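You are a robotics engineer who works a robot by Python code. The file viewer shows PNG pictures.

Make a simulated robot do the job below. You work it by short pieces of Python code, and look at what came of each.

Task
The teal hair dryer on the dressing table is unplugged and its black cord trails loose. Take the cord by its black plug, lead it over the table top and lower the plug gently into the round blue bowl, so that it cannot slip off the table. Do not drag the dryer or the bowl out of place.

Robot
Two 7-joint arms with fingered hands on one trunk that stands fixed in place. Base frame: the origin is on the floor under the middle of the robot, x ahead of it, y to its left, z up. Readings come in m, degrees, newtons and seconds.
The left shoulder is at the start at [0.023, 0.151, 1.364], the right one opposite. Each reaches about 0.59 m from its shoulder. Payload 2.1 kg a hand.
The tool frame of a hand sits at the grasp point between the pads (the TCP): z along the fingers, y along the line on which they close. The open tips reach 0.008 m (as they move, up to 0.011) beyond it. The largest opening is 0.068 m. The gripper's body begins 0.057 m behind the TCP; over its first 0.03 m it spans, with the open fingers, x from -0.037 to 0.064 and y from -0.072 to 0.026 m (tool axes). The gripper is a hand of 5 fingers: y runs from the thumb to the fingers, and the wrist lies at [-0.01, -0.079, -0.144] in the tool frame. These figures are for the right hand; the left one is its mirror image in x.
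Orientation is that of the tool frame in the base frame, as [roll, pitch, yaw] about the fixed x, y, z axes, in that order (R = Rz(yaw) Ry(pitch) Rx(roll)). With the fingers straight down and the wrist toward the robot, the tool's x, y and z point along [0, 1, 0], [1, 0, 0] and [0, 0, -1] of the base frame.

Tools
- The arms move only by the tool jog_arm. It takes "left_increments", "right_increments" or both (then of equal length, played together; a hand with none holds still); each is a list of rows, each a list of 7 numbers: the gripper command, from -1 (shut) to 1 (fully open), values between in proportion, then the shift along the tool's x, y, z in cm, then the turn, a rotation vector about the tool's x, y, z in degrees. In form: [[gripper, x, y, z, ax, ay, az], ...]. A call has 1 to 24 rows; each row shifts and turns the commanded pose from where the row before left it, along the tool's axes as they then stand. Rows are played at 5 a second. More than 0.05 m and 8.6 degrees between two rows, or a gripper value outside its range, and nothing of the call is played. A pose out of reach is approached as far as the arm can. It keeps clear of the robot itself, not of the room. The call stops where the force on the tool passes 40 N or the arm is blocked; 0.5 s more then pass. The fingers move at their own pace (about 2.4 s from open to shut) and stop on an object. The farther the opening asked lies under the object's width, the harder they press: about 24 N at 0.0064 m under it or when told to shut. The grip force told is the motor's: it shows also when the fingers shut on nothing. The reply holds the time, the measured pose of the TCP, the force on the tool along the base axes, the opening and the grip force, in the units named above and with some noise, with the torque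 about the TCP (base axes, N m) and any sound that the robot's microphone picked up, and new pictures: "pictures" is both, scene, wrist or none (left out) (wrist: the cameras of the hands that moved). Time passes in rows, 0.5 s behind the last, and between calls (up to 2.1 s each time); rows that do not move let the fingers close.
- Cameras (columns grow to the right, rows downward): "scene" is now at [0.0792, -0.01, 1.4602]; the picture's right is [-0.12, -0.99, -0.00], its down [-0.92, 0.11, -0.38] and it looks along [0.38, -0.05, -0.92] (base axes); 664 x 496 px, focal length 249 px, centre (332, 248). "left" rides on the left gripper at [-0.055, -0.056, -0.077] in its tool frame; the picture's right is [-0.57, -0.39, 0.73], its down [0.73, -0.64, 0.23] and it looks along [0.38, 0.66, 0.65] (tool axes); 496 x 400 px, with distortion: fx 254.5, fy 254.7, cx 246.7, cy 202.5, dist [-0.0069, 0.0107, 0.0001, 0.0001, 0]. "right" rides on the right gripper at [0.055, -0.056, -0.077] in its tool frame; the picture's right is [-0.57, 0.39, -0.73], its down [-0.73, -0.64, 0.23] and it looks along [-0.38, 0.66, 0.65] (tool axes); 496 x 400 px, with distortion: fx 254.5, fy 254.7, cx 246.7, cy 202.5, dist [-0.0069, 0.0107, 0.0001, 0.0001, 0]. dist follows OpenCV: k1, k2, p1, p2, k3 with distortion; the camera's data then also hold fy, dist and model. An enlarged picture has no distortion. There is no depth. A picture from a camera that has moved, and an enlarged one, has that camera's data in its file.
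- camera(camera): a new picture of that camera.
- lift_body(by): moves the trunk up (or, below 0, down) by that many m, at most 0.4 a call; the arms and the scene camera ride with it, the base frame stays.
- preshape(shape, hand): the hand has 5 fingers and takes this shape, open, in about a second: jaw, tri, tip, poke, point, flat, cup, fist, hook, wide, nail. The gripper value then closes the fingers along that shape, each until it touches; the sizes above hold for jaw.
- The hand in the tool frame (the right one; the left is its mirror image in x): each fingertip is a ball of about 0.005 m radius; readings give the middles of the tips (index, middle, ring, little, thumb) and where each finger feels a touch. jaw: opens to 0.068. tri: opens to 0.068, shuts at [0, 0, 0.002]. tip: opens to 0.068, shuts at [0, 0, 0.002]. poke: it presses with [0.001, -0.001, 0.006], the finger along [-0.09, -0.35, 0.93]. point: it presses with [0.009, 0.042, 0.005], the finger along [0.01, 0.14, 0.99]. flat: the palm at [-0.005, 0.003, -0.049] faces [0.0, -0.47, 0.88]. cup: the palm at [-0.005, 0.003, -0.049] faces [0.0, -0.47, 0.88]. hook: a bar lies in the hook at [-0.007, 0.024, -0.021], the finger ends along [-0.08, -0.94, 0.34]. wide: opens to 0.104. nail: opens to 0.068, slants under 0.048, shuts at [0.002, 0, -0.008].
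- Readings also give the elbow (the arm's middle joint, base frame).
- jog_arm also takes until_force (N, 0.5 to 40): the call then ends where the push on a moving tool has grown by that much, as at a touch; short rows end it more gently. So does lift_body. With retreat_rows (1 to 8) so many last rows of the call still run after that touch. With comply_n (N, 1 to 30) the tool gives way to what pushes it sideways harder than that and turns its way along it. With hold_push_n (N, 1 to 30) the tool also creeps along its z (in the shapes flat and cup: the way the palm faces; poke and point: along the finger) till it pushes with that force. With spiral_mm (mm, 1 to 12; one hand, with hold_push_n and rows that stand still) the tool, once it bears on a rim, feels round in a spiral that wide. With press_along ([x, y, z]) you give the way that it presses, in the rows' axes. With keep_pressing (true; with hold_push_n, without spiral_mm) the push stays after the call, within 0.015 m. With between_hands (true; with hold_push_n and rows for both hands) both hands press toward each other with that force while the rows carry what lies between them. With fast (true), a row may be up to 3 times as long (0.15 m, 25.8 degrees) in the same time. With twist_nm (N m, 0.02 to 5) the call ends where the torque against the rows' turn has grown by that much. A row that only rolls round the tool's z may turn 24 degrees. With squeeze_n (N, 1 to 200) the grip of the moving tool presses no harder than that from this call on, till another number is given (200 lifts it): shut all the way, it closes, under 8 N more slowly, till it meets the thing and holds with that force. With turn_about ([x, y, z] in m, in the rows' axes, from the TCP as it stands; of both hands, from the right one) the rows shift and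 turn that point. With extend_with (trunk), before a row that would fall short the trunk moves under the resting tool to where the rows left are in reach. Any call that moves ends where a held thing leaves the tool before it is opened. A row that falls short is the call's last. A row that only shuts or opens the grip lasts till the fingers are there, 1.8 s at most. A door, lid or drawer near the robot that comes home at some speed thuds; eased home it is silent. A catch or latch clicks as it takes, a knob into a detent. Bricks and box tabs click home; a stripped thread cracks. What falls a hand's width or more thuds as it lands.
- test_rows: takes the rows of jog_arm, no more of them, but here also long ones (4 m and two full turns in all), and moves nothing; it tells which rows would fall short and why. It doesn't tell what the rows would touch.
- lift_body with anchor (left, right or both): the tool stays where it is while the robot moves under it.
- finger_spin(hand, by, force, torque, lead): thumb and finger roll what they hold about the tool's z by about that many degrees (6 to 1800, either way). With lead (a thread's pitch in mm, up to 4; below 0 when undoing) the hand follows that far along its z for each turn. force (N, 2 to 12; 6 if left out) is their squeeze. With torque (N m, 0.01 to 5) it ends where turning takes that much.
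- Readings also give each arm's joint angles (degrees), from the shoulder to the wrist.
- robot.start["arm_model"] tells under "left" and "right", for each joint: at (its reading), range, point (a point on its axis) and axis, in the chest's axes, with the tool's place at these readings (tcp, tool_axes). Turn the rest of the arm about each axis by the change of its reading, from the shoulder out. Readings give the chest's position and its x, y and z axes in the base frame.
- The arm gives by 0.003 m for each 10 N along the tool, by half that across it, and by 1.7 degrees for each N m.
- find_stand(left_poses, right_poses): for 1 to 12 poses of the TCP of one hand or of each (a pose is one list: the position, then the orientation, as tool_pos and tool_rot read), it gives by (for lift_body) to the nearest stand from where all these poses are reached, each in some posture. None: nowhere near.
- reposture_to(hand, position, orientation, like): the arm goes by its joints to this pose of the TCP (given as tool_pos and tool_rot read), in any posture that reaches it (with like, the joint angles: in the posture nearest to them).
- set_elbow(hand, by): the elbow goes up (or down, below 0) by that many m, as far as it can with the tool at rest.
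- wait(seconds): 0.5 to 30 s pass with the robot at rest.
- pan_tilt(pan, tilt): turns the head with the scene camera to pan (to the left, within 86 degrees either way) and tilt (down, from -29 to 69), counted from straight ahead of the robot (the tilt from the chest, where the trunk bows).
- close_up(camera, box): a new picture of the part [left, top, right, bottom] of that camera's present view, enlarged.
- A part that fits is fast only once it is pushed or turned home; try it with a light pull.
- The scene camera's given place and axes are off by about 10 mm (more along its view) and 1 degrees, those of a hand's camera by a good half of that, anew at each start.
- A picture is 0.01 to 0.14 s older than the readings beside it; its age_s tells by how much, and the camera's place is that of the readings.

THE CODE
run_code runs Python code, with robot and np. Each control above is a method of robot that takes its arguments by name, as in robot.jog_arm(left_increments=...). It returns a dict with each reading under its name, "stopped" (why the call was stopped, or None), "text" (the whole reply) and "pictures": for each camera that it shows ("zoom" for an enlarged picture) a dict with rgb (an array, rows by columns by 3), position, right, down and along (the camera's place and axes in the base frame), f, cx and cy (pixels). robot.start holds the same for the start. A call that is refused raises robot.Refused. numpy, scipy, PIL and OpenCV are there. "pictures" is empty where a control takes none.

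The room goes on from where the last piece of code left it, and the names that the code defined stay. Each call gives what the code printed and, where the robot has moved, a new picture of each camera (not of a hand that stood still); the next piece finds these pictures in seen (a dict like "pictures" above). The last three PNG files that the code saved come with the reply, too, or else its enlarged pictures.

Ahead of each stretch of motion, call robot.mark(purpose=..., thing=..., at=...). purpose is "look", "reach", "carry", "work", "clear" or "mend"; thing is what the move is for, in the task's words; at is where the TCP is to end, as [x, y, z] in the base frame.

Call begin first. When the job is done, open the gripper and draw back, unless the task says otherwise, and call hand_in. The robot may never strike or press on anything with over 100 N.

Request:
begin()

```text
The code runs in /workdir/runs/start0.
time_s: 0.0
left_tool_pos: [0.2524, -0.0262, 1.0853]
left_tool_rot: [-179.8, -0.1, 90.1]
left_contact_force: [0.3, -0.2, -0.5]
left_torque: [0.02, 0.02, 0.01]
left_gripper_width: 0.0679
left_gripper_force: 0.0
left_shape: jaw
left_fingertips: [[-0.0042, 0.0384, 0.0016], [0.0068, 0.0383, 0.0032], [0.018, 0.0394, 0.0002], [0.0282, 0.037, -0.0123], [0.0003, -0.039, 0.0003]]
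left_joint angles: [6.4, 0.7, -51.2, 117.9, -23.6, -96.0, 44.3]
left_elbow: [0.0585, 0.1333, 1.1454]
right_tool_pos: [0.2183, -0.2402, 1.075]
right_tool_rot: [-179.9, 0.0, 90.0]
right_contact_force: [-0.5, -0.9, -0.3]
right_torque: [-0.04, 0.03, 0.01]
right_gripper_width: 0.0678
right_gripper_force: 0.1
right_shape: jaw
right_fingertips: [[0.0045, 0.0377, 0.0014], [-0.0074, 0.0385, 0.0032], [-0.0175, 0.0388, 0.0005], [-0.0277, 0.0374, -0.0123], [0.0002, -0.0388, 0.0003]]
right_joint angles: [-38.1, 40.0, 15.0, 135.0, 27.7, -59.9, 21.2]
right_elbow: [-0.0579, -0.2963, 1.2212]
trunk travel left (down, up): [-0.603, 0.301]
chest position: [0.0058, -0.0022, 1.3637]
chest axes: [[0.9999, 0.0, -0.0151], [0.0, 1.0, 0.0016], [0.0151, -0.0016, 0.9999]]
head pan, tilt: [-7.0, 67.5]
at 0 s; pictures: scene, right, left
```

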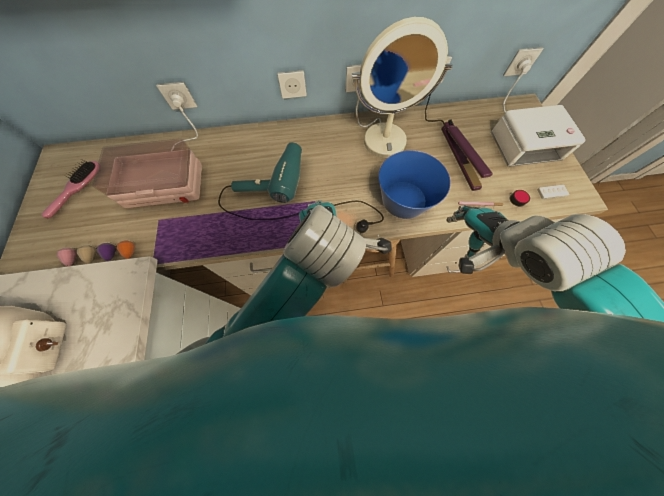

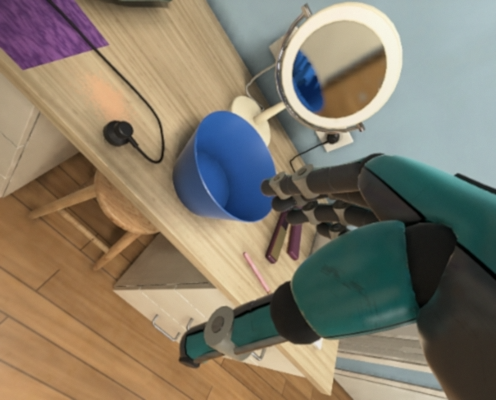

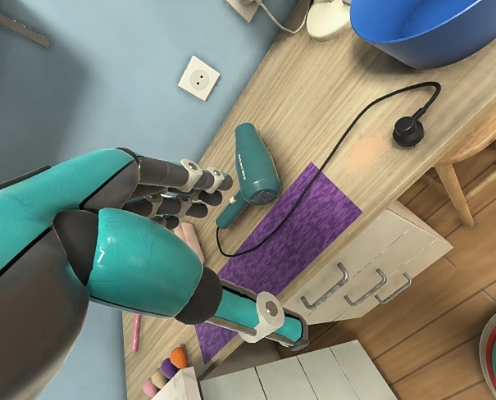

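```python
from PIL import Image
import json
S=robot.start
print(S.keys())
for k,p in S['pictures'].items():
    print(k,{a:(b if a!='rgb' else b.shape) for a,b in p.items()})
print(S['arm_model'])
Z={}
Z['s']=robot.close_up(camera='scene',box=[320,140,470,260])['pictures']['zoom']
Z['l']=robot.close_up(camera='left',box=[360,70,470,160])['pictures']['zoom']
Z['r']=robot.close_up(camera='right',box=[80,95,190,185])['pictures']['zoom']
for k,p in Z.items():
    print(k,{a:(b if a!='rgb' else b.shape) for a,b in p.items()})
    Image.fromarray(p['rgb']).save(k+'.png')
```

```text
dict_keys(['stopped', 'text', 'time_s', 'left_tool_pos', 'left_tool_rot', 'left_contact_force', 'left_torque', 'left_gripper_width', 'left_gripper_force', 'left_shape', 'left_fingertips', 'left_joint angles', 'left_elbow', 'right_tool_pos', 'right_tool_rot', 'right_contact_force', 'right_torque', 'right_gripper_width', 'right_gripper_force', 'right_shape', 'right_fingertips', 'right_joint angles', 'right_elbow', 'trunk travel left (down, up)', 'chest position', 'chest axes', 'head pan, tilt', 'pictures', 'arm_model'])
scene {'position': array([ 0.0792, -0.01  ,  1.4602]), 'right': array([-0.1219, -0.9925, -0.0014]), 'down': array([-0.9178,  0.1132, -0.3806]), 'along': array([ 0.3779, -0.0451, -0.9247]), 'f': 248.7, 'cx': 332.0, 'cy': 248.0, 'age_s': 0.04, 'rgb': (496, 664, 3)}
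right {'position': array([ 0.1624, -0.1852,  1.152 ]), 'right': array([ 0.388 , -0.566 ,  0.7274]), 'down': array([-0.6408, -0.7329, -0.2285]), 'along': array([ 0.6624, -0.3775, -0.647 ]), 'f': 254.5, 'cx': 246.7, 'cy': 202.5, 'fy': 254.7, 'dist': array([-0.0069,  0.0107,  0.0001,  0.0001,  0.    ]), 'model': 'radial', 'age_s': 0.032, 'rgb': (400, 496, 3)}
left {'position': array([ 0.1965, -0.0819,  1.1634]), 'right': array([-0.3865, -0.5654, -0.7287]), 'down': array([-0.6413,  0.7326, -0.2283]), 'along': array([ 0.6629,  0.379 , -0.6457]), 'f': 254.5, 'cx': 246.7, 'cy': 202.5, 'fy': 254.7, 'dist': array([-0.0069,  0.0107,  0.0001,  0.0001,  0.    ]), 'model': 'radial', 'age_s': 0.021, 'rgb': (400, 496, 3)}
{'left': {'at': [6.41, 0.75, -51.2, 117.95, -23.63, -95.95, 44.31], 'range': [[-66.0, 170.0], [-23.0, 147.0], [-147.0, 147.0], [2.0, 144.0], [-164.0, 164.0], [-115.0, 115.0], [-172.0, 172.0]], 'point': [[0.0179, 0.0938, 0.0001], [0.0179, 0.153, 0.0], [0.0253, 0.1537, -0.0651], [0.0585, 0.1357, -0.2154], [0.1005, 0.082, -0.2034], [0.1688, -0.0131, -0.132], [0.2026, -0.0132, -0.1754]], 'axis': [[0.0, -1.0, 0.0016], [0.9936, 0.0002, 0.1132], [-0.1132, -0.0115, 0.9935], [-0.7734, -0.6267, -0.0953], [-0.4979, 0.6937, -0.5204], [-0.5513, -0.7165, -0.4275], [-0.6142, 0.0017, 0.7892]], 'slides': [False, False, False, False, False, False, False], 'tcp': [0.2503, -0.0233, -0.2746], 'tool_axes': [[0.0001, 1.0, -0.0021], [0.9999, 0.0, 0.0156], [0.0156, -0.0021, -0.9999]]}, 'right': {'at': [-38.09, 40.02, 14.99, 134.96, 27.71, -59.87, 21.21], 'range': [[-66.0, 170.0], [-23.0, 147.0], [-147.0, 147.0], [2.0, 144.0], [-164.0, 164.0], [-115.0, 115.0], [-172.0, 172.0]], 'point': [[0.0179, -0.0895, 0.0003], [0.0179, -0.1487, 0.0004], [-0.013, -0.1909, -0.039], [-0.0631, -0.2944, -0.1429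], [0.0048, -0.2893, -0.1557], [0.1342, -0.2462, -0.1423], [0.168, -0.2462, -0.1857]], 'axis': [[0.0, -1.0, 0.0016], [-0.788, 0.001, 0.6157], [-0.4715, -0.644, -0.6024], [0.1786, -0.7387, 0.65], [0.9442, 0.3144, 0.0978], [0.2867, -0.9312, 0.225], [0.614, -0.0016, -0.7893]], 'slides': [False, False, False, False, False, False, False], 'tcp': [0.2156, -0.2366, -0.2849], 'tool_axes': [[-0.0013, 1.0, -0.0031], [0.9999, 0.0013, 0.0153], [0.0153, -0.003, -0.9999]]}}
s {'position': array([ 0.0792, -0.01  ,  1.4602]), 'right': array([-0.1219, -0.9925, -0.0014]), 'down': array([-0.9178,  0.1132, -0.3806]), 'along': array([ 0.3779, -0.0451, -0.9247]), 'f': 1027.9, 'cx': 71.6, 'cy': 446.4, 'age_s': 0.04, 'rgb': (496, 664, 3)}
l {'position': array([ 0.1965, -0.0819,  1.1634]), 'right': array([-0.3865, -0.5654, -0.7287]), 'down': array([-0.6413,  0.7326, -0.2283]), 'along': array([ 0.6629,  0.379 , -0.6457]), 'f': 1113.2, 'cx': -487.7, 'cy': 579.6, 'age_s': 0.021, 'rgb': (394, 496, 3)}
r {'position': array([ 0.1624, -0.1852,  1.152 ]), 'right': array([ 0.388 , -0.566 ,  0.7274]), 'down': array([-0.6408, -0.7329, -0.2285]), 'along': array([ 0.6624, -0.3775, -0.647 ]), 'f': 1114.3, 'cx': 737.5, 'cy': 470.6, 'age_s': 0.032, 'rgb': (394, 496, 3)}
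at 0 s; pictures: s.png, l.png, r.png
```

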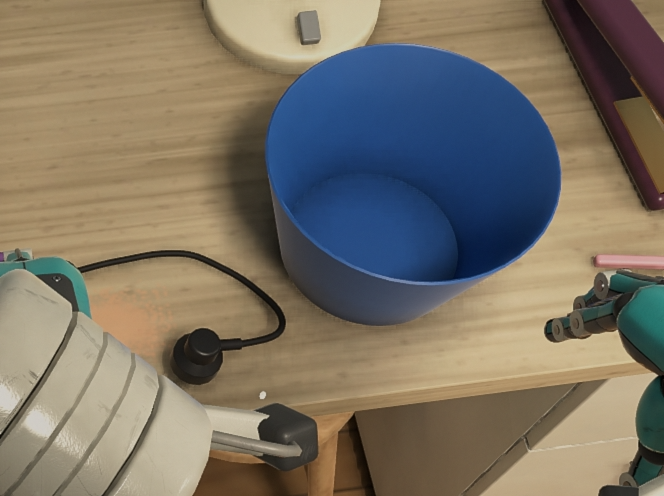

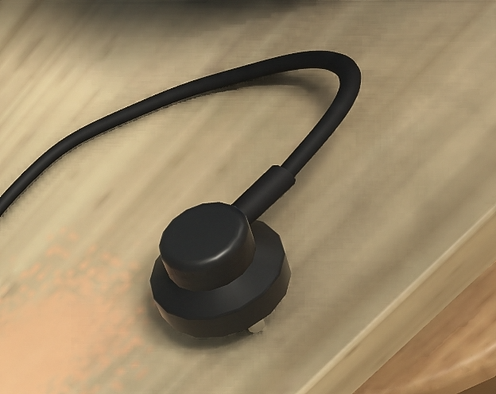

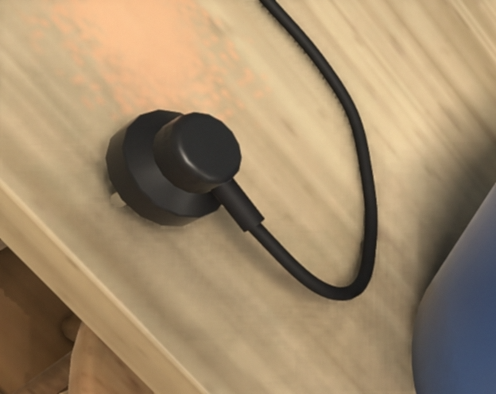

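```python
def ray(p,u,v):
    d=p['along']+p['right']*(u-p['cx'])/p['f']+p['down']*(v-p['cy'])/p.get('fy',p['f'])
    return np.array(p['position']),d/np.linalg.norm(d)
def tri(obs):
    A=np.zeros((3,3));b=np.zeros(3);rs=[]
    for p,u,v in obs:
        o,d=ray(p,u,v);M=np.eye(3)-np.outer(d,d);A+=M;b+=M@o;rs.append((o,M))
    x=np.linalg.solve(A,b)
    return x.round(4),[round(float(np.linalg.norm(M@(x-o))),4) for o,M in rs]
def onz(p,u,v,z):
    o,d=ray(p,u,v);return o+d*(z-o[2])/d[2]
def proj(p,x):
    d=np.array(x)-p['position'];z=d@p['along']
    return np.array([p['cx']+p['f']*(d@p['right'])/z,p['cy']+p.get('fy',p['f'])*(d@p['down'])/z])
s,l,r=Z['s'],Z['l'],Z['r']
for n,a,b,c in [('top',(203,342),(203,233),(207,146)),('relief end',(242,343),(285,174),(255,224)),('bend',(283,322),(345,60),(345,294))]:
    print(n,tri([(s,*a),(l,*b),(r,*c)]),tri([(l,*b),(r,*c)]))
Z['s2']=robot.close_up(camera='scene',box=[200,120,400,270])['pictures']['zoom']
Z['l2']=robot.close_up(camera='left',box=[190,60,470,290])['pictures']['zoom']
Z['r2']=robot.close_up(camera='right',box=[0,0,300,240])['pictures']['zoom']
for k in ['s2','l2','r2']:
    Image.fromarray(Z[k]['rgb']).save(k+'.png')
```

```text
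top (array([ 0.4122, -0.1473,  0.8075]), [0.0032, 0.0038, 0.0027]) (array([ 0.4023, -0.1479,  0.8205]), [0.0019, 0.0019])
relief end (array([ 0.411 , -0.1751,  0.7999]), [0.0031, 0.0023, 0.0027]) (array([ 0.4035, -0.1744,  0.8089]), [0.0014, 0.0014])
bend (array([ 0.4318, -0.2132,  0.7849]), [0.0037, 0.0033, 0.0035]) (array([ 0.4215, -0.2112,  0.7973]), [0.0021, 0.0021])
at 0 s; pictures: s2.png, l2.png, r2.png
```

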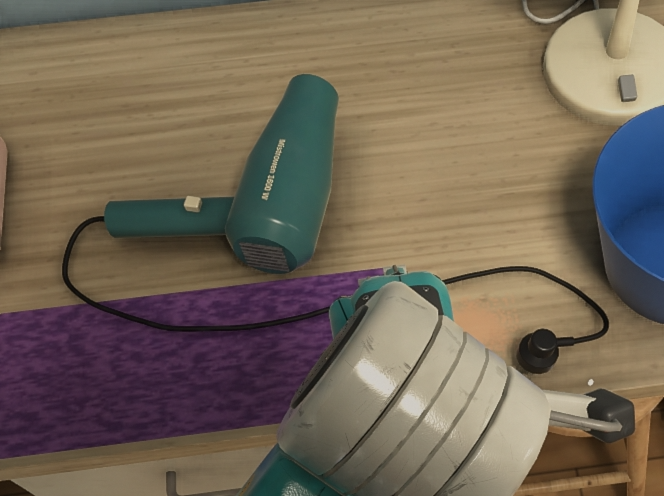

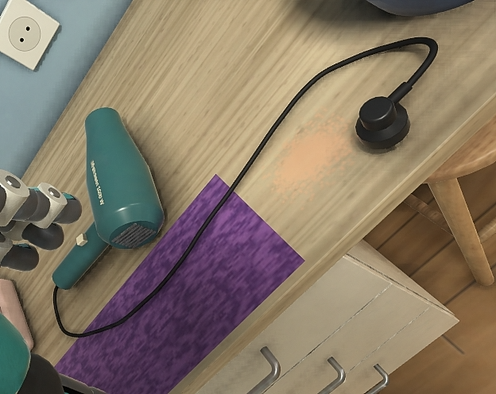

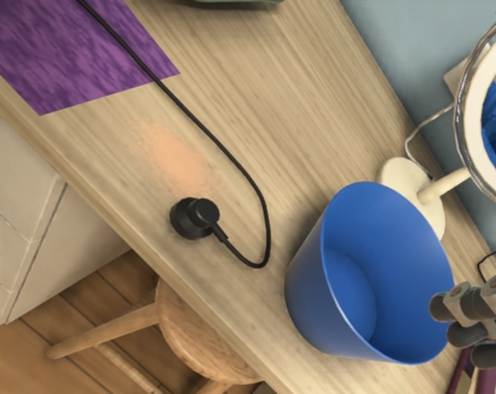

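```python
s2,l2,r2=Z['s2'],Z['l2'],Z['r2']
P0=S['pictures']
print('mat far',tri([(l2,217,174),(r2,180,73)]))
print('mat near',tri([(l2,305,261),(r2,39,115)]))
print('dryer switch',tri([(l2,80,240),(s2,193,203)]))
print('dryer cord',tri([(l2,56,287),(s2,104,219)]))
print('dryer grille',tri([(l2,134,235),(s2,265,257)]))
print('socket',tri([(P0['left'],199,78),(P0['scene'],292,85)]))
from scipy.optimize import least_squares
rim_s=[(266,150),(278,99),(320,61),(390,43),(450,53),(510,84),(548,128),(561,180),(550,226),(512,263),(470,280),(420,284),(370,273),(320,246),(285,208)]
rim_r=[(365,181),(340,189),(324,215),(321,250),(329,287),(349,325),(378,352),(410,363),(437,354),(452,275),(440,240),(418,208),(392,188)]
def rimres(q,obs):
    out=[]
    for p,pts in obs:
        for u,v in pts:
            x=onz(p,u,v,q[2]);out.append(np.hypot(x[0]-q[0],x[1]-q[1])-q[3])
    return out
f=least_squares(rimres,[.47,-.27,.9,.09],args=([(s,rim_s),(r2,rim_r)],));print(f.x,np.abs(f.fun).max())
for z in [.86,.88,.9,.92]:
    for p,pts in [(s,rim_s),(r2,rim_r)]:
        f=least_squares(lambda q:rimres([q[0],q[1],z,q[2]],[(p,pts)]),[.47,-.27,.09]);print(z,f.x.round(4),np.abs(f.fun).max().round(4))
for z in [.76,.77,.78]:
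    f=least_squares(lambda q:rimres([q[0],q[1],z,q[2]],[(s,[(282,262),(300,292),(335,316),(380,325),(420,317)])]),[.47,-.27,.09]);print('base',z,f.x.round(4))
    f=least_squares(lambda q:rimres([q[0],q[1],z+.005,q[2]],[(s,[(295,205),(320,182),(360,173),(400,180),(440,208),(458,250)])]),[.47,-.27,.09]);print('floor',z,f.x.round(4))
    print('edge',onz(s,355,401,z),onz(s,600,368,z))
```

```text
mat far (array([ 0.5199, -0.0249,  0.776 ]), [0.0013, 0.0013])
mat near (array([ 0.3772, -0.0227,  0.7727]), [0.0017, 0.0017])
dryer switch (array([0.6145, 0.1659, 0.7972]), [0.0031, 0.0031])
dryer cord (array([0.6252, 0.263 , 0.7716]), [0.0018, 0.0018])
dryer grille (array([0.5551, 0.1011, 0.7804]), [0.0033, 0.0033])
socket (array([0.9503, 0.0173, 0.8749]), [0.0083, 0.0083])
[ 0.51928573 -0.30914861  0.85489917  0.10623375] 0.002995261967953855
0.86 [ 0.5162 -0.3078  0.1046] 0.0011
0.86 [ 0.5123 -0.3057  0.105 ] 0.001
0.88 [ 0.5017 -0.2979  0.1011] 0.0011
0.88 [ 0.4884 -0.2975  0.0978] 0.0009
0.9 [ 0.4871 -0.288   0.0976] 0.0011
0.9 [ 0.4644 -0.2892  0.0906] 0.0008
0.92 [ 0.4726 -0.2781  0.0941] 0.001
0.92 [ 0.4404 -0.281   0.0835] 0.0008
base 0.76 [ 0.5091 -0.302   0.0729]
floor 0.76 [ 0.5073 -0.3016  0.0685]
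edge [ 0.37586851 -0.2595746   0.76      ] [ 0.38012264 -0.45050914  0.76      ]
base 0.77 [ 0.503  -0.2978  0.0719]
floor 0.77 [ 0.5011 -0.2974  0.0675]
edge [ 0.3716316  -0.25601027  0.77      ] [ 0.37582497 -0.44421795  0.77      ]
base 0.78 [ 0.4969 -0.2936  0.0709]
floor 0.78 [ 0.4949 -0.2932  0.0665]
edge [ 0.36739469 -0.25244594  0.78      ] [ 0.37152731 -0.43792676  0.78      ]
at 0 s; pictures: none, as the robot has not moved
```

```python
from scipy.spatial.transform import Rotation as Rot
cord_l=[(56,287),(55,305),(60,325),(72,335),(95,332),(125,318),(155,288),(185,253),(210,220),(235,184),(262,146),(290,106),(318,77),(350,60),(385,47),(415,40),(432,43),(435,53),(425,69),(409,85)]
for z in [.765,.775]:
    pts=[onz(l2,u,v,z+(0 if i<13 else .03*(i-12)/7)) for i,(u,v) in enumerate(cord_l)]
    pts=np.array(pts);print(z,np.linalg.norm(np.diff(pts,axis=0),axis=1).sum())
print(pts.round(3))
cord_s=[(104,219),(85,222),(70,243),(65,272),(76,294),(110,311),(160,326),(220,329),(280,323),(330,313),(447,281),(485,271),(525,269),(560,282),(592,303),(606,322),(598,336),(575,341)]
for z in [.765,.775]:
    pts=np.array([onz(s2,u,v,z+(0 if i<13 else .03*(i-12)/5)) for i,(u,v) in enumerate(cord_s)]);print(z,np.linalg.norm(np.diff(pts,axis=0),axis=1).sum())
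print(pts.round(3))
for yaw in [90,135,180,210]:
    try:
        o=robot.find_stand(right_poses=[[.41,-.147,.79,180,0,90],[.41,-.147,.93,180,0,90],[.50,-.29,.94,180,0,yaw],[.50,-.29,.79,180,0,yaw]])
        print(yaw,o['text'])
    except Exception as e: print(yaw,e)
Z['l3']=robot.close_up(camera='left',box=[378,105,440,155])['pictures']['zoom']
Z['r3']=robot.close_up(camera='right',box=[90,108,152,158])['pictures']['zoom']
Z['s3']=robot.close_up(camera='scene',box=[335,202,399,250])['pictures']['zoom']
for k in ['s3','l3','r3']:
    a=(255*(Z[k]['rgb']/255.)**.6).astype(np.uint8)
    Image.fromarray(a).save(k+'.png');print(Z[k]['f'])
```

```text
0.765 0.6990031367406371
0.775 0.6818656273968516
[[ 0.624  0.26   0.775]
 [ 0.601  0.276  0.775]
 [ 0.567  0.282  0.775]
 [ 0.537  0.269  0.775]
 [ 0.509  0.229  0.775]
 [ 0.487  0.177  0.775]
 [ 0.483  0.119  0.775]
 [ 0.484  0.062  0.775]
 [ 0.488  0.016  0.775]
 [ 0.494 -0.03   0.775]
 [ 0.5   -0.077  0.775]
 [ 0.506 -0.123  0.775]
 [ 0.503 -0.157  0.775]
 [ 0.484 -0.181  0.779]
 [ 0.462 -0.2    0.784]
 [ 0.441 -0.212  0.788]
 [ 0.425 -0.213  0.792]
 [ 0.415 -0.206  0.796]
 [ 0.409 -0.192  0.801]
 [ 0.407 -0.176  0.805]]
0.765 0.7181728713346345
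0.775 0.7080559326784152
[[ 0.621  0.262  0.775]
 [ 0.619  0.281  0.775]
 [ 0.596  0.295  0.775]
 [ 0.562  0.298  0.775]
 [ 0.536  0.286  0.775]
 [ 0.513  0.253  0.775]
 [ 0.49   0.206  0.775]
 [ 0.48   0.149  0.775]
 [ 0.48   0.093  0.775]
 [ 0.485  0.045  0.775]
 [ 0.506 -0.07   0.775]
 [ 0.513 -0.109  0.775]
 [ 0.511 -0.148  0.775]
 [ 0.488 -0.178  0.781]
 [ 0.458 -0.202  0.787]
 [ 0.433 -0.209  0.793]
 [ 0.417 -0.197  0.799]
 [ 0.411 -0.174  0.805]]
90 by: None
135 by: None
180 by: None
210 by: None
2569.6
2005.7
2005.7
at 0 s; pictures: scene, s3.png, l3.png, r3.png
```

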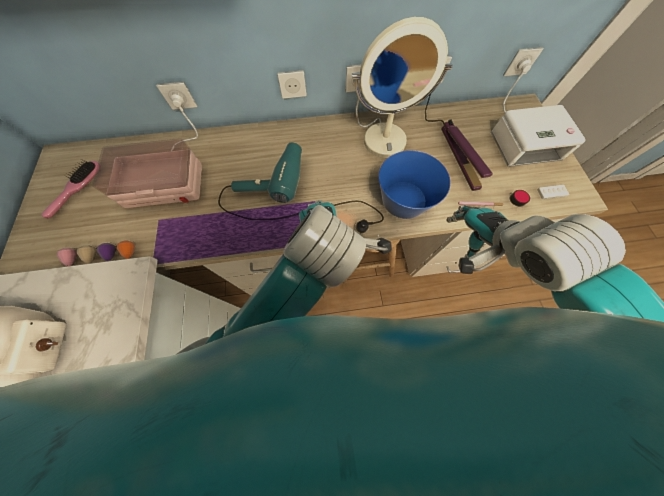

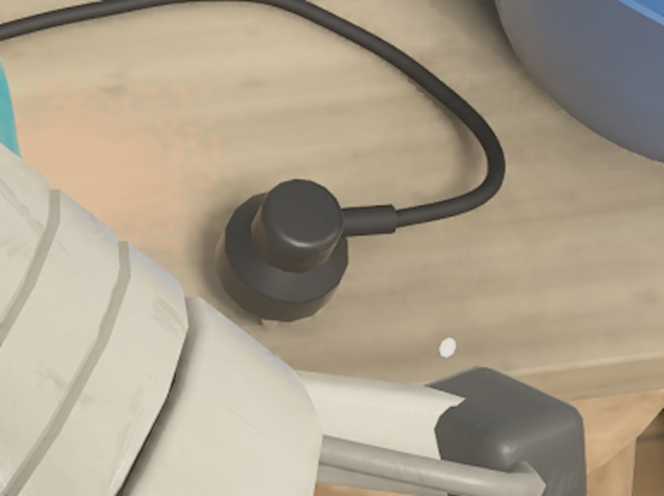

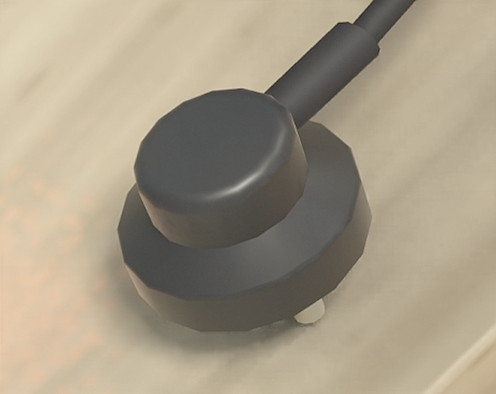

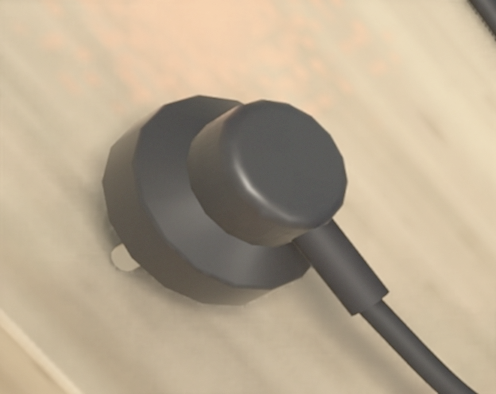

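```python
R0=np.array([[0,1,0],[1,0,0],[0,0,-1.]]).T
def ori(yaw=0,lean=0,leandir=0):
    # yaw about vertical from the standard; fingers leaned by 'lean' toward azimuth leandir
    a=np.radians(leandir);ax=np.array([np.sin(a),-np.cos(a),0])
    return Rot.from_rotvec(ax*np.radians(lean)).as_matrix()@Rot.from_euler('z',yaw,degrees=True).as_matrix()@R0
def rpy(R): return [float(x) for x in Rot.from_matrix(R).as_euler('xyz',degrees=True)]
def pose(p,R): return [float(x) for x in p]+rpy(R)
print(ori(0,20,0)[:,2])
for nm,p in [('plug',[.41,-.147,.79]),('above',[.41,-.147,.93]),('over',[.50,-.29,.93]),('in',[.50,-.29,.80])]:
    for yaw in [-30,0,45,90]:
        print(nm,yaw,[robot.find_stand(right_poses=[pose(p,ori(yaw,lean,-10))])['by'] for lean in [0,10,20,30]])
```

```text
[ 0.34202014  0.         -0.93969262]
plug -30 [-0.3, -0.3, -0.3, -0.3]
plug 0 [-0.3, -0.3, -0.3, -0.3]
plug 45 [-0.4, -0.3, -0.3, -0.3]
plug 90 [-0.5, -0.5, -0.4, -0.3]
above -30 [-0.2, -0.2, -0.2, -0.2]
above 0 [-0.2, -0.2, -0.2, -0.2]
above 45 [-0.3, -0.2, -0.2, -0.2]
above 90 [-0.3, -0.3, -0.3, -0.2]
over -30 [-0.3, -0.3, -0.4, -0.3]
over 0 [None, -0.3, -0.4, -0.4]
over 45 [None, None, None, -0.4]
over 90 [None, None, None, None]
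in -30 [-0.5, -0.5, -0.5, -0.4]
in 0 [-0.5, -0.5, -0.5, -0.4]
in 45 [None, None, -0.5, -0.5]
in 90 [None, None, None, None]
at 0 s; pictures: scene
```

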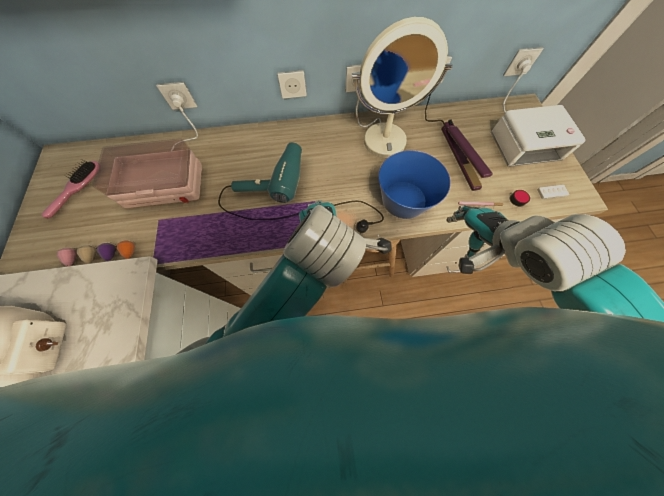

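```python
import time
AM=S['arm_model']['right']
def fk(q,chest_p,chest_R,M=AM):
    R=np.eye(3);t=np.zeros(3);pts=[]
    for i in range(7):
        a=np.array(M['axis'][i]);a/=np.linalg.norm(a);p=np.array(M['point'][i])
        pts.append(chest_p+chest_R@(R@p+t))
        Ri=Rot.from_rotvec(a*np.radians(q[i]-M['at'][i])).as_matrix()
        t=R@(p-Ri@p)+t;R=R@Ri
    return chest_p+chest_R@(R@np.array(M['tcp'])+t),chest_R@R@np.array(M['tool_axes']).T,np.array(pts)
cp0=np.array(S['chest position']);cR0=np.array(S['chest axes']).T
p,R,pts=fk(AM['at'],cp0,cR0);print(p,R.round(3),pts.round(3))
for e in [2,10,20,30,40,60]:
    q=list(AM['at']);q[3]=e;_,_,pp=fk(q,cp0,cR0);print(e,np.linalg.norm(pp[5]-pp[1]))
t0=time.time()
for z in [.70,.80,.86,.92]:
    lo,hi=.40,.72;b=None
    for i in range(6):
        m=(lo+hi)/2;o=robot.find_stand(right_poses=[pose([m,-.29,z],ori(0))])['by']
        if o is None: hi=m
        else: lo=m;b=o
        print('   ',z,round(m,3),o)
    print(z,lo,b,time.time()-t0)
```

```text
[ 0.21707645 -0.23834416  1.07519437] [[-0.001  1.     0.   ]
 [ 1.     0.001 -0.001]
 [-0.001  0.    -1.   ]] [[ 0.024 -0.092  1.364]
 [ 0.024 -0.151  1.364]
 [-0.008 -0.193  1.325]
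 [-0.059 -0.296  1.221]
 [ 0.008 -0.291  1.207]
 [ 0.138 -0.248  1.219]
 [ 0.171 -0.248  1.175]]
2 0.4206883482373664
10 0.4226979555656898
20 0.4223184428828009
30 0.41872996574050086
40 0.41195994278517883
60 0.38910626729130476
    0.7 0.56 None
    0.7 0.48 -0.6
    0.7 0.52 -0.6
    0.7 0.54 None
    0.7 0.53 -0.6
    0.7 0.535 -0.6
0.7 0.535 -0.6 0.7597665786743164
    0.8 0.56 None
    0.8 0.48 -0.5
    0.8 0.52 None
    0.8 0.5 -0.5
    0.8 0.51 -0.5
    0.8 0.515 -0.5
0.8 0.515 -0.5 1.5135235786437988
    0.86 0.56 None
    0.86 0.48 -0.4
    0.86 0.52 None
    0.86 0.5 -0.4
    0.86 0.51 None
    0.86 0.505 -0.4
0.86 0.505 -0.4 2.2736010551452637
    0.92 0.56 None
    0.92 0.48 -0.3
    0.92 0.52 None
    0.92 0.5 None
    0.92 0.49 -0.3
    0.92 0.495 -0.3
0.92 0.495 -0.3 3.055959939956665
at 0 s; pictures: scene
```

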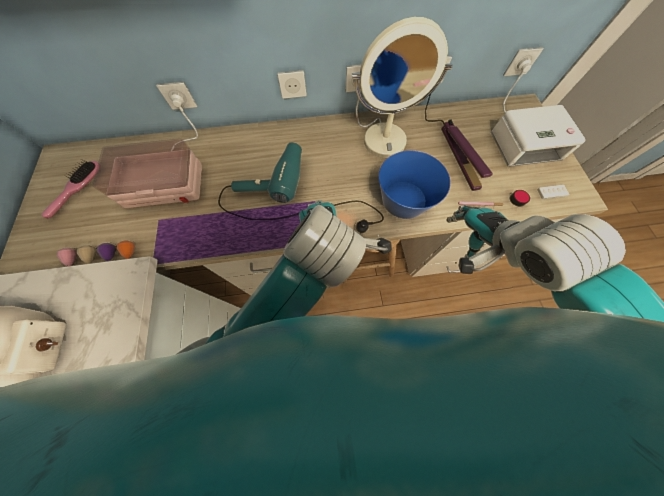

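```python
last=S
def cur(o=None):
    o=o or last
    return np.array(o['right_tool_pos']),Rot.from_euler('xyz',o['right_tool_rot'],degrees=True).as_matrix()
def rows_from(poses,g,start=None):
    p,R=start or cur();rows=[]
    gs=np.broadcast_to(g,(len(poses),))
    for (p1,R1),gi in zip(poses,gs):
        d=R.T@(np.array(p1)-p)*100;w=Rot.from_matrix(R.T@R1).as_rotvec(degrees=True)
        rows.append([float(gi)]+[float(x) for x in d]+[float(x) for x in w]);p,R=np.array(p1),R1
    return rows
def line(p1,R1,n,start=None,ease=True):
    p,R=start or cur();w=Rot.from_matrix(R.T@R1).as_rotvec();out=[]
    for i in range(1,n+1):
        t=i/n
        if ease:t=.5*t+.5*(3*t*t-2*t**3)
        out.append((p+(np.array(p1)-p)*t,R@Rot.from_rotvec(w*t).as_matrix()))
    return out
def show(o):
    for k in ['stopped','time_s','right_tool_pos','right_tool_rot','right_contact_force','right_gripper_width','right_gripper_force','right_fingertips','right_joint angles','right_elbow','chest position','chest axes','left_tool_pos']:
        print(k,o.get(k))
    for k in o:
        if 'touch' in k or 'sound' in k: print(k,o[k])
T1=[.39,-.155,.95]
rows=rows_from(line(T1,ori(-40),9),1)
t=robot.test_rows(right_increments=rows);print(t['text'])
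```

```text
every row is in reach
right fingertips at the last pose, as now bent (base frame): [[0.421, -0.175, 0.948], [0.414, -0.184, 0.947], [0.407, -0.192, 0.95], [0.399, -0.199, 0.962], [0.359, -0.128, 0.949]]
at 0 s; pictures: scene
```

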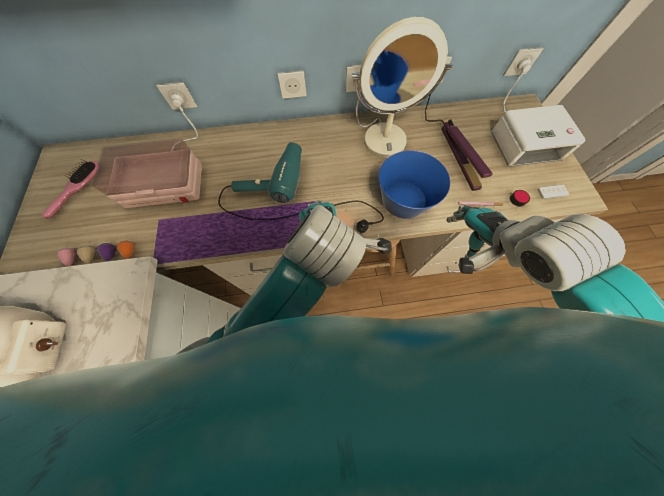

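```python
robot.mark(purpose='reach',thing='black plug',at=[.405,-.148,.805])
last=robot.preshape(shape='tri',hand='right')
last=robot.jog_arm(right_increments=rows_from(line(T1,ori(-40),9),1),pictures='both');show(last)
P1=last['pictures']
```

```text
stopped None
time_s 4.0
right_tool_pos [0.387, -0.154, 0.9507]
right_tool_rot [179.9, -0.2, 50.3]
right_contact_force [0.2, 0.1, 0.1]
right_gripper_width 0.0642
right_gripper_force 0.1
right_fingertips [[0.0058, 0.0387, 0.002], [-0.0066, 0.0386, 0.0037], [-0.0158, -0.0047, -0.0355], [-0.0242, -0.0052, -0.0403], [0.0002, -0.0388, 0.0003]]
right_joint angles [25.1, 3.2, -21.1, 52.1, -24.5, -56.3, 70.5]
right_elbow [0.1357, -0.1535, 1.1733]
chest position [0.007, 0.0003, 1.3642]
chest axes [[0.9999, 0.0, -0.0164], [0.0, 1.0, 0.0005], [0.0164, -0.0005, 0.9999]]
left_tool_pos [0.2521, -0.0257, 1.0853]
at 4 s; pictures: scene, right
```

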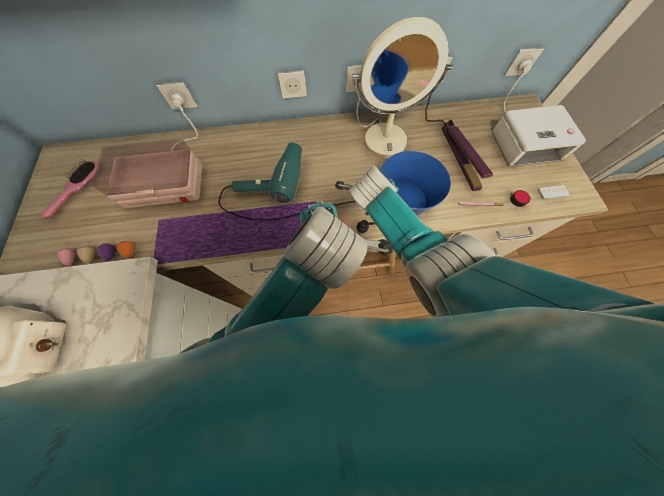

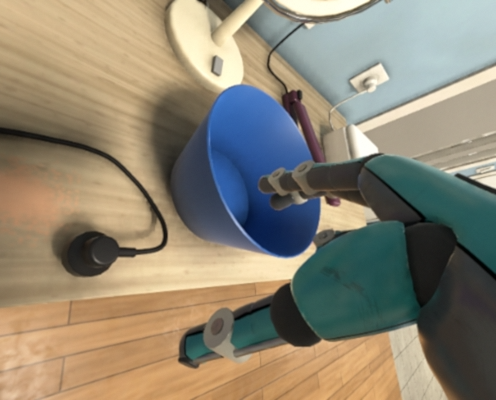

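```python
Z['r4']=robot.close_up(camera='right',box=[50,205,174,305])['pictures']['zoom']
Z['r5']=robot.close_up(camera='right',box=[130,70,370,270])['pictures']['zoom']
for k in ['r4','r5']:
    a=(255*(Z[k]['rgb']/255.)**.7).astype(np.uint8)
    Image.fromarray(a).resize((992,a.shape[0]*2),Image.LANCZOS).save(k+'.png');print({a:(b if a!='rgb' else b.shape) for a,b in Z[k].items()})
```

```text
{'position': array([ 0.3802, -0.0766,  1.0278]), 'right': array([-0.0663, -0.6841,  0.7264]), 'down': array([-0.9601, -0.1546, -0.2333]), 'along': array([ 0.272 , -0.7128, -0.6465]), 'f': 1002.8, 'cx': 779.0, 'cy': -9.8, 'age_s': 0.036, 'rgb': (394, 496, 3)}
{'position': array([ 0.3802, -0.0766,  1.0278]), 'right': array([-0.0663, -0.6841,  0.7264]), 'down': array([-0.9601, -0.1546, -0.2333]), 'along': array([ 0.272 , -0.7128, -0.6465]), 'f': 501.6, 'cx': 241.5, 'cy': 261.1, 'age_s': 0.036, 'rgb': (394, 496, 3)}
at 4 s; pictures: r4.png, r5.png
```

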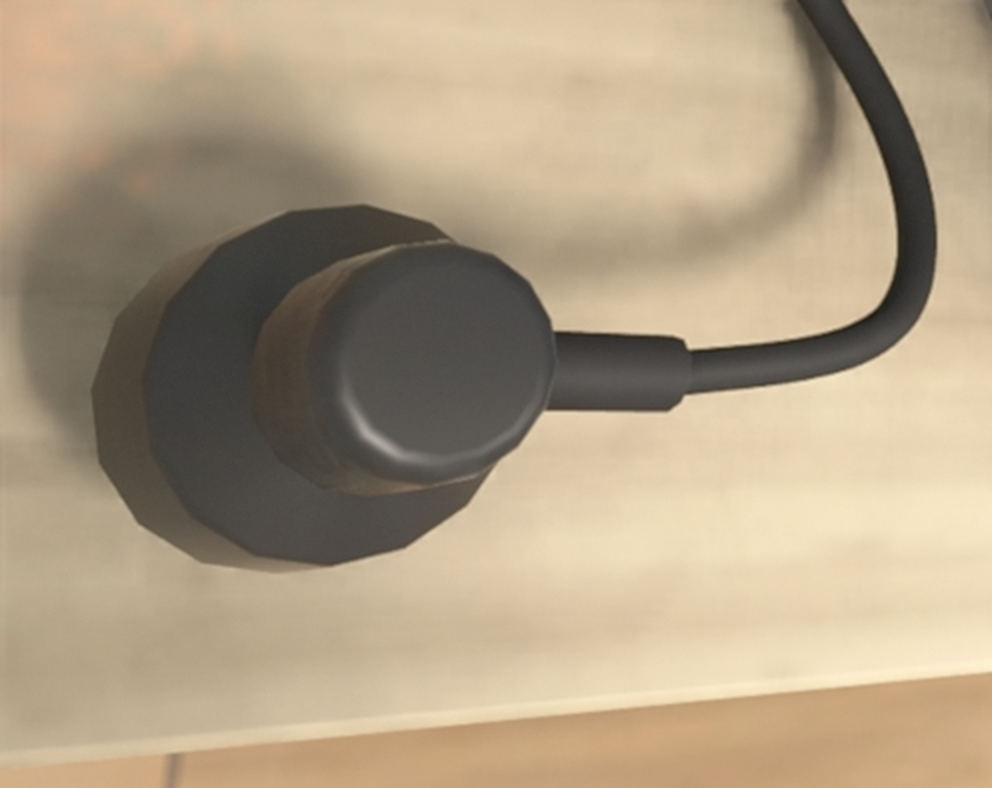

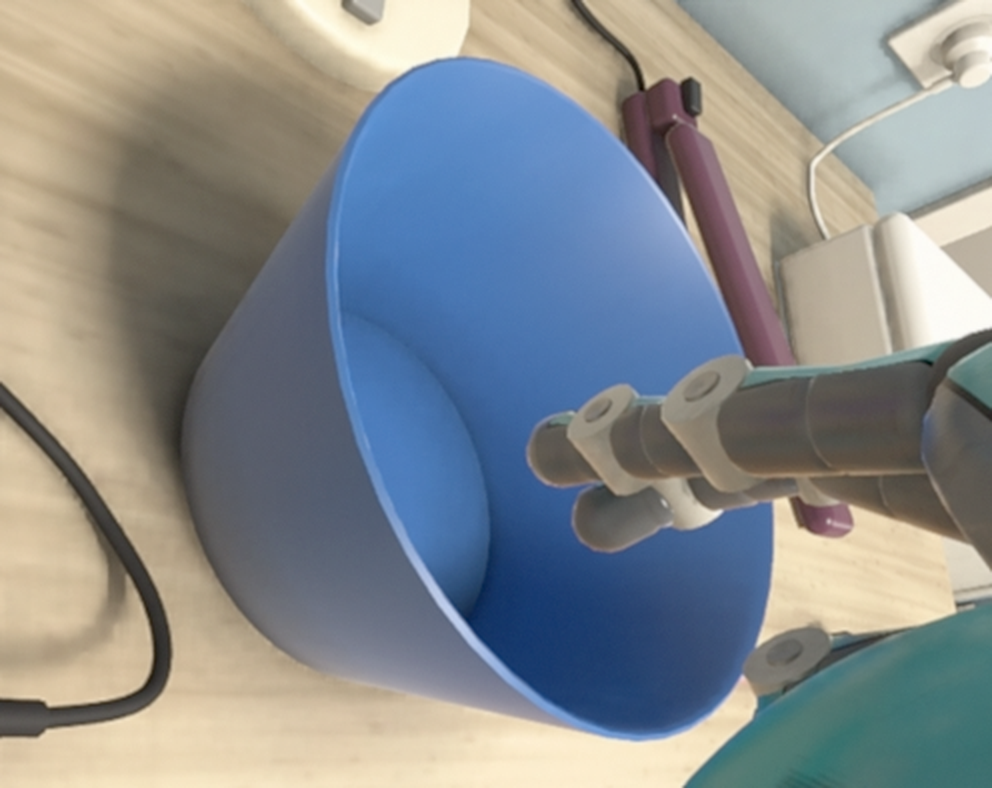

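```python
r4,r5,r3,l3,s3=Z['r4'],Z['r5'],Z['r3'],Z['l3'],Z['s3']
print('top',tri([(r4,440/2,356/2),(r3,286,160)]),tri([(r4,440/2,356/2),(l3,213,148)]),tri([(r4,440/2,356/2),(s3,303,213)]))
print('relief',tri([(r4,682/2,373/2),(r3,370,303)]),tri([(r4,682/2,373/2),(l3,361,38)]),tri([(r4,682/2,373/2),(s3,395,219)]))
rim_r5=[(u/2,v/2) for u,v in [(465,57),(420,66),(375,98),(342,155),(327,250),(334,350),(362,460),(407,560),(470,650),(540,708),(630,741),(690,727),(745,668),(771,580),(735,325),(680,215),(620,140),(540,80)]]
f=least_squares(rimres,[.47,-.27,.9,.09],args=([(r5,rim_r5),(r2,rim_r)],));print(f.x,np.abs(f.fun).max())
f=least_squares(rimres,[.47,-.27,.9,.09],args=([(r5,rim_r5),(r2,rim_r),(s,rim_s)],));print(f.x,np.abs(f.fun).max())
base_r5=[(u/2,v/2) for u,v in [(192,385),(181,440),(188,505),(212,570),(250,625),(300,663)]]
floor_r5=[(u/2,v/2) for u,v in [(350,314),(400,338),(445,392),(478,465),(490,540),(478,598)]]
for z in [.75,.76,.77,.78]:
    for pts in (base_r5,floor_r5):
        f=least_squares(lambda q:rimres([q[0],q[1],z,q[2]],[(r5,pts)]),[.5,-.3,.07]);print(z,f.x.round(4))
cp=np.array(last['chest position']);cR=np.array(last['chest axes']).T
p,R,pts=fk(last['right_joint angles'],cp,cR);print(p,pts.round(3))
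def segd(x,a,b):
    t=np.clip((x-a)@(b-a)/((b-a)@(b-a)),0,1);return np.linalg.norm(x-a-t*(b-a))
print(segd(P0['left']['position'],pts[4],pts[5]),np.linalg.norm(P0['left']['position']-pts[3]))
```

```text
top (array([ 0.4053, -0.1469,  0.8138]), [0.0002, 0.0002]) (array([ 0.4055, -0.1475,  0.8169]), [0.0014, 0.0014]) (array([ 0.4036, -0.1418,  0.8297]), [0.0, 0.0])
relief (array([ 0.4049, -0.1743,  0.8046]), [0.0005, 0.0005]) (array([ 0.4052, -0.1744,  0.8076]), [0.0009, 0.0009]) (array([ 0.4038, -0.169 ,  0.8189]), [0.0004, 0.0004])
[ 0.49296981 -0.29892374  0.87583587  0.09925834] 0.001632042894776503
[ 0.4993815  -0.30208068  0.87278594  0.10125647] 0.009183725065398204
0.75 [ 0.4995 -0.3126  0.0736]
0.75 [ 0.5003 -0.314   0.0727]
0.76 [ 0.4952 -0.3041  0.0709]
0.76 [ 0.496  -0.3055  0.0701]
0.77 [ 0.4909 -0.2956  0.0683]
0.77 [ 0.4917 -0.2969  0.0675]
0.78 [ 0.4866 -0.2871  0.0656]
0.78 [ 0.4874 -0.2884  0.0649]
[ 0.38640675 -0.15119273  0.95256124] [[ 0.025 -0.089  1.364]
 [ 0.025 -0.148  1.364]
 [ 0.052 -0.152  1.305]
 [ 0.136 -0.152  1.175]
 [ 0.191 -0.142  1.133]
 [ 0.318 -0.108  1.096]
 [ 0.344 -0.129  1.052]]
0.06673225607570865 0.09286942117936682
at 4 s; pictures: none, as the robot has not moved
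```

```python
last=robot.set_elbow(hand='right',by=0.025);show(last)
if last['right_elbow'][1]<-0.19:
    last=robot.lift_body(by=-0.37,anchor='right');show(last)
    print(last['text'])
```

```text
stopped None
time_s 5.1
right_tool_pos [0.3894, -0.1545, 0.9505]
right_tool_rot [179.8, -0.1, 50.3]
right_contact_force [-1.0, -0.8, 0.5]
right_gripper_width 0.0642
right_gripper_force 0.0
right_fingertips [[0.0058, 0.0387, 0.002], [-0.0066, 0.0386, 0.0037], [-0.0158, -0.0047, -0.0355], [-0.0242, -0.0052, -0.0403], [0.0002, -0.0388, 0.0003]]
right_joint angles [36.6, 16.0, -60.9, 51.6, 1.2, -59.8, 92.0]
right_elbow [0.16, -0.1888, 1.2007]
chest position [0.0074, -0.0001, 1.3646]
chest axes [[0.9999, 0.0, -0.0167], [0.0, 1.0, 0.0008], [0.0167, -0.0008, 0.9999]]
left_tool_pos [0.2523, -0.026, 1.0852]
at 5 s; pictures: scene
```

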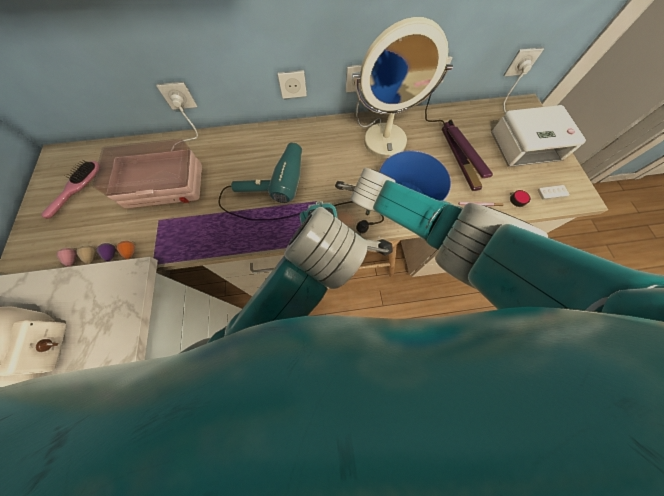

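```python
last=robot.lift_body(by=-0.36,anchor='right');print(last['text'])
```

```text
time_s: 10.9
left_tool_pos: [0.2529, -0.0265, 0.7258]
left_tool_rot: [-179.8, -0.1, 90.1]
left_contact_force: [0.1, 0.5, -1.0]
left_torque: [0.02, 0.0, 0.04]
left_gripper_width: 0.0679
left_gripper_force: 0.0
left_shape: jaw
left_fingertips: [[-0.0042, 0.0384, 0.0016], [0.0068, 0.0383, 0.0032], [0.018, 0.0394, 0.0002], [0.0282, 0.037, -0.0123], [0.0003, -0.039, 0.0003]]
left_joint angles: [7.5, 0.9, -54.4, 123.8, -29.6, -97.9, 43.6]
left_elbow: [0.0636, 0.1339, 0.7817]
right_tool_pos: [0.3887, -0.154, 0.9524]
right_tool_rot: [179.9, -0.2, 50.4]
right_contact_force: [-0.6, 0.1, 0.4]
right_torque: [0.01, 0.01, -0.01]
right_gripper_width: 0.0642
right_gripper_force: 0.1
right_shape: tri
right_fingertips: [[0.0058, 0.0387, 0.002], [-0.0066, 0.0386, 0.0037], [-0.0158, -0.0047, -0.0355], [-0.0242, -0.0052, -0.0403], [0.0002, -0.0388, 0.0003]]
right_joint angles: [104.5, 42.3, -72.8, 109.3, 62.5, -116.1, 93.9]
right_elbow: [0.226, -0.2821, 1.0283]
trunk travel left (down, up): [-0.243, 0.661]
chest position: [0.0354, -0.0008, 1.0035]
chest axes: [[0.9896, 0.0002, -0.1439], [0.0, 1.0, 0.0011], [0.1439, -0.0011, 0.9896]]
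head pan, tilt: [-7.0, 67.5]
at 11 s; pictures: scene, left
```

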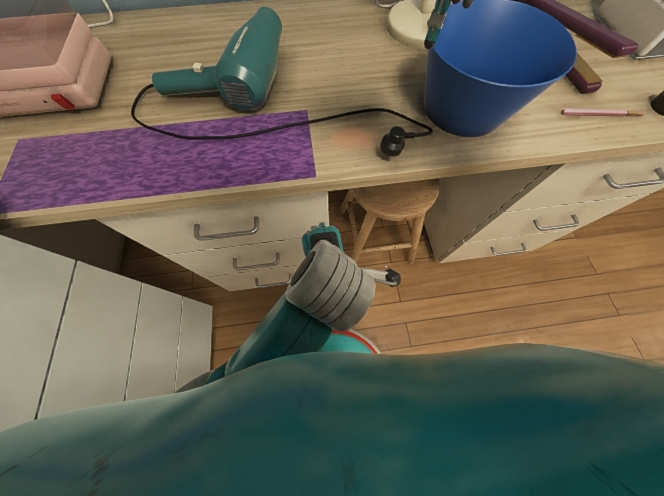

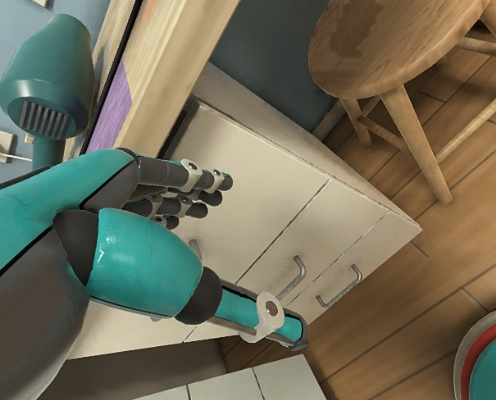

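```python
P2=dict(seen)
robot.mark(purpose='look',thing='black plug and blue bowl',at=last['right_tool_pos'])
last=robot.pan_tilt(pan=-15,tilt=32)
P3=last['pictures'];print({a:(b if a!='rgb' else b.shape) for a,b in P3['scene'].items()})
G=np.array([.4053,-.147,.806])
for yaw in [10,25,40,55]:
    poses=[(G+[0,0,.05],ori(-40)),(G,ori(-40)),(G+[0.01,0,.07],ori(-30)),(np.array([.43,-.16,.945]),ori(0)),(np.array([.49,-.285,.945]),ori(yaw)),(np.array([.495,-.29,.81]),ori(yaw))]
    t=robot.test_rows(right_increments=rows_from(poses,1));print(yaw,t['text'])
```

```text
{'position': array([ 0.1566, -0.0279,  1.1508]), 'right': array([-2.596e-01, -9.657e-01, -1.000e-04]), 'down': array([-0.5155,  0.1386, -0.8456]), 'along': array([ 0.8166, -0.2195, -0.5338]), 'f': 248.7, 'cx': 332.0, 'cy': 248.0, 'age_s': 0.018, 'rgb': (496, 664, 3)}
10 every row is in reach
right fingertips at the last pose, as now bent (base frame): [[0.53, -0.278, 0.808], [0.533, -0.29, 0.807], [0.492, -0.307, 0.846], [0.492, -0.315, 0.85], [0.455, -0.297, 0.809]]
25 every row is in reach
right fingertips at the last pose, as now bent (base frame): [[0.526, -0.269, 0.808], [0.532, -0.28, 0.807], [0.496, -0.307, 0.846], [0.498, -0.315, 0.85], [0.458, -0.307, 0.809]]
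40 right hand would fall short: row 5, 6 (row 5: the arm is stretched; short by 0.011 m and 3.0 degrees; the last pose is in reach with the trunk moved by -0.1 m; with extend_with the robot looks for a place from which the rows are in reach)
right fingertips at the last pose, as now bent (base frame): [[0.519, -0.262, 0.808], [0.528, -0.27, 0.807], [0.5, -0.306, 0.846], [0.505, -0.313, 0.85], [0.464, -0.316, 0.809]]
55 right hand would fall short: row 5, 6 (row 5: the arm is stretched; short by 0.027 m and 10.0 degrees; no clear posture reaches the last pose from here; it does with the tool turned by [-17.0, -24.0, 0.0] degrees about the base axes; with extend_with the robot looks for a place from which the rows are in reach)
right fingertips at the last pose, as now bent (base frame): [[0.511, -0.256, 0.808], [0.521, -0.262, 0.807], [0.504, -0.304, 0.846], [0.51, -0.309, 0.85], [0.471, -0.323, 0.809]]
at 12 s; pictures: scene
```

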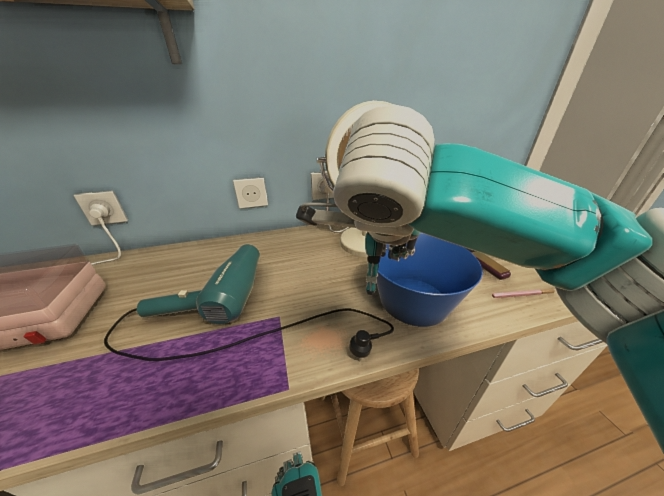

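```python
p1=np.array([0.387,-0.154,0.9507]);R1=Rot.from_euler('xyz',[179.9,-0.2,50.3],degrees=True).as_matrix()
for t in [[0.0058,0.0387,0.002],[-0.0066,0.0386,0.0037]]: print(proj(r5,p1+R1@np.array(t))*2)
robot.mark(purpose='reach',thing='black plug',at=G.tolist())
last=robot.jog_arm(right_increments=rows_from(line(G+[0,0,.035],ori(-40),6),.55),pictures='both');show(last)
Z['r6']=robot.close_up(camera='right',box=[130,150,330,330])['pictures']['zoom']
Z['s6']=robot.close_up(camera='scene',box=[305,280,425,370])['pictures']['zoom']
def sv(k,g=.7,m=2):
    a=(255*(Z[k]['rgb']/255.)**g).astype(np.uint8)
    Image.fromarray(a).resize((a.shape[1]*m,a.shape[0]*m),Image.LANCZOS).save(k+'.png')
sv('r6');sv('s6')
p6,R6=cur()
for k in ['r6','s6']:
    print(k,'top',proj(Z[k],[.4053,-.1469,.8138])*2,[ (proj(Z[k],p6+R6@np.array(t))*2).round() for t in last['right_fingertips']])
```

```text
[534.36207742 482.96228058]
[574.18470973 554.29995046]
stopped None
time_s 14.5
right_tool_pos [0.4052, -0.1493, 0.8411]
right_tool_rot [-180.0, 0.1, 49.8]
right_contact_force [0.2, 0.1, -0.8]
right_gripper_width 0.0537
right_gripper_force 0.0
right_fingertips [[0.0056, 0.0311, 0.003], [-0.0063, 0.0307, 0.0039], [-0.0158, -0.0047, -0.0355], [-0.0242, -0.0052, -0.0403], [0.0005, -0.032, 0.0015]]
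right_joint angles [99.0, 41.7, -94.8, 108.3, 53.6, -96.8, 105.9]
right_elbow [0.2285, -0.277, 1.0019]
chest position [0.035, -0.0008, 1.0022]
chest axes [[0.9895, 0.0002, -0.1444], [0.0, 1.0, 0.0011], [0.1444, -0.0011, 0.9895]]
left_tool_pos [0.2528, -0.0266, 0.7253]
r6 top [355.29792208 475.52874984] [array([609., 213.]), array([657., 291.]), array([963., 587.]), array([1067.,  657.]), array([366., 768.])]
s6 top [638.29135609 584.21879243] [array([696., 313.]), array([769., 344.]), array([787., 336.]), array([851., 333.]), array([586., 629.])]
at 14 s; pictures: scene, right, r6.png, s6.png
```

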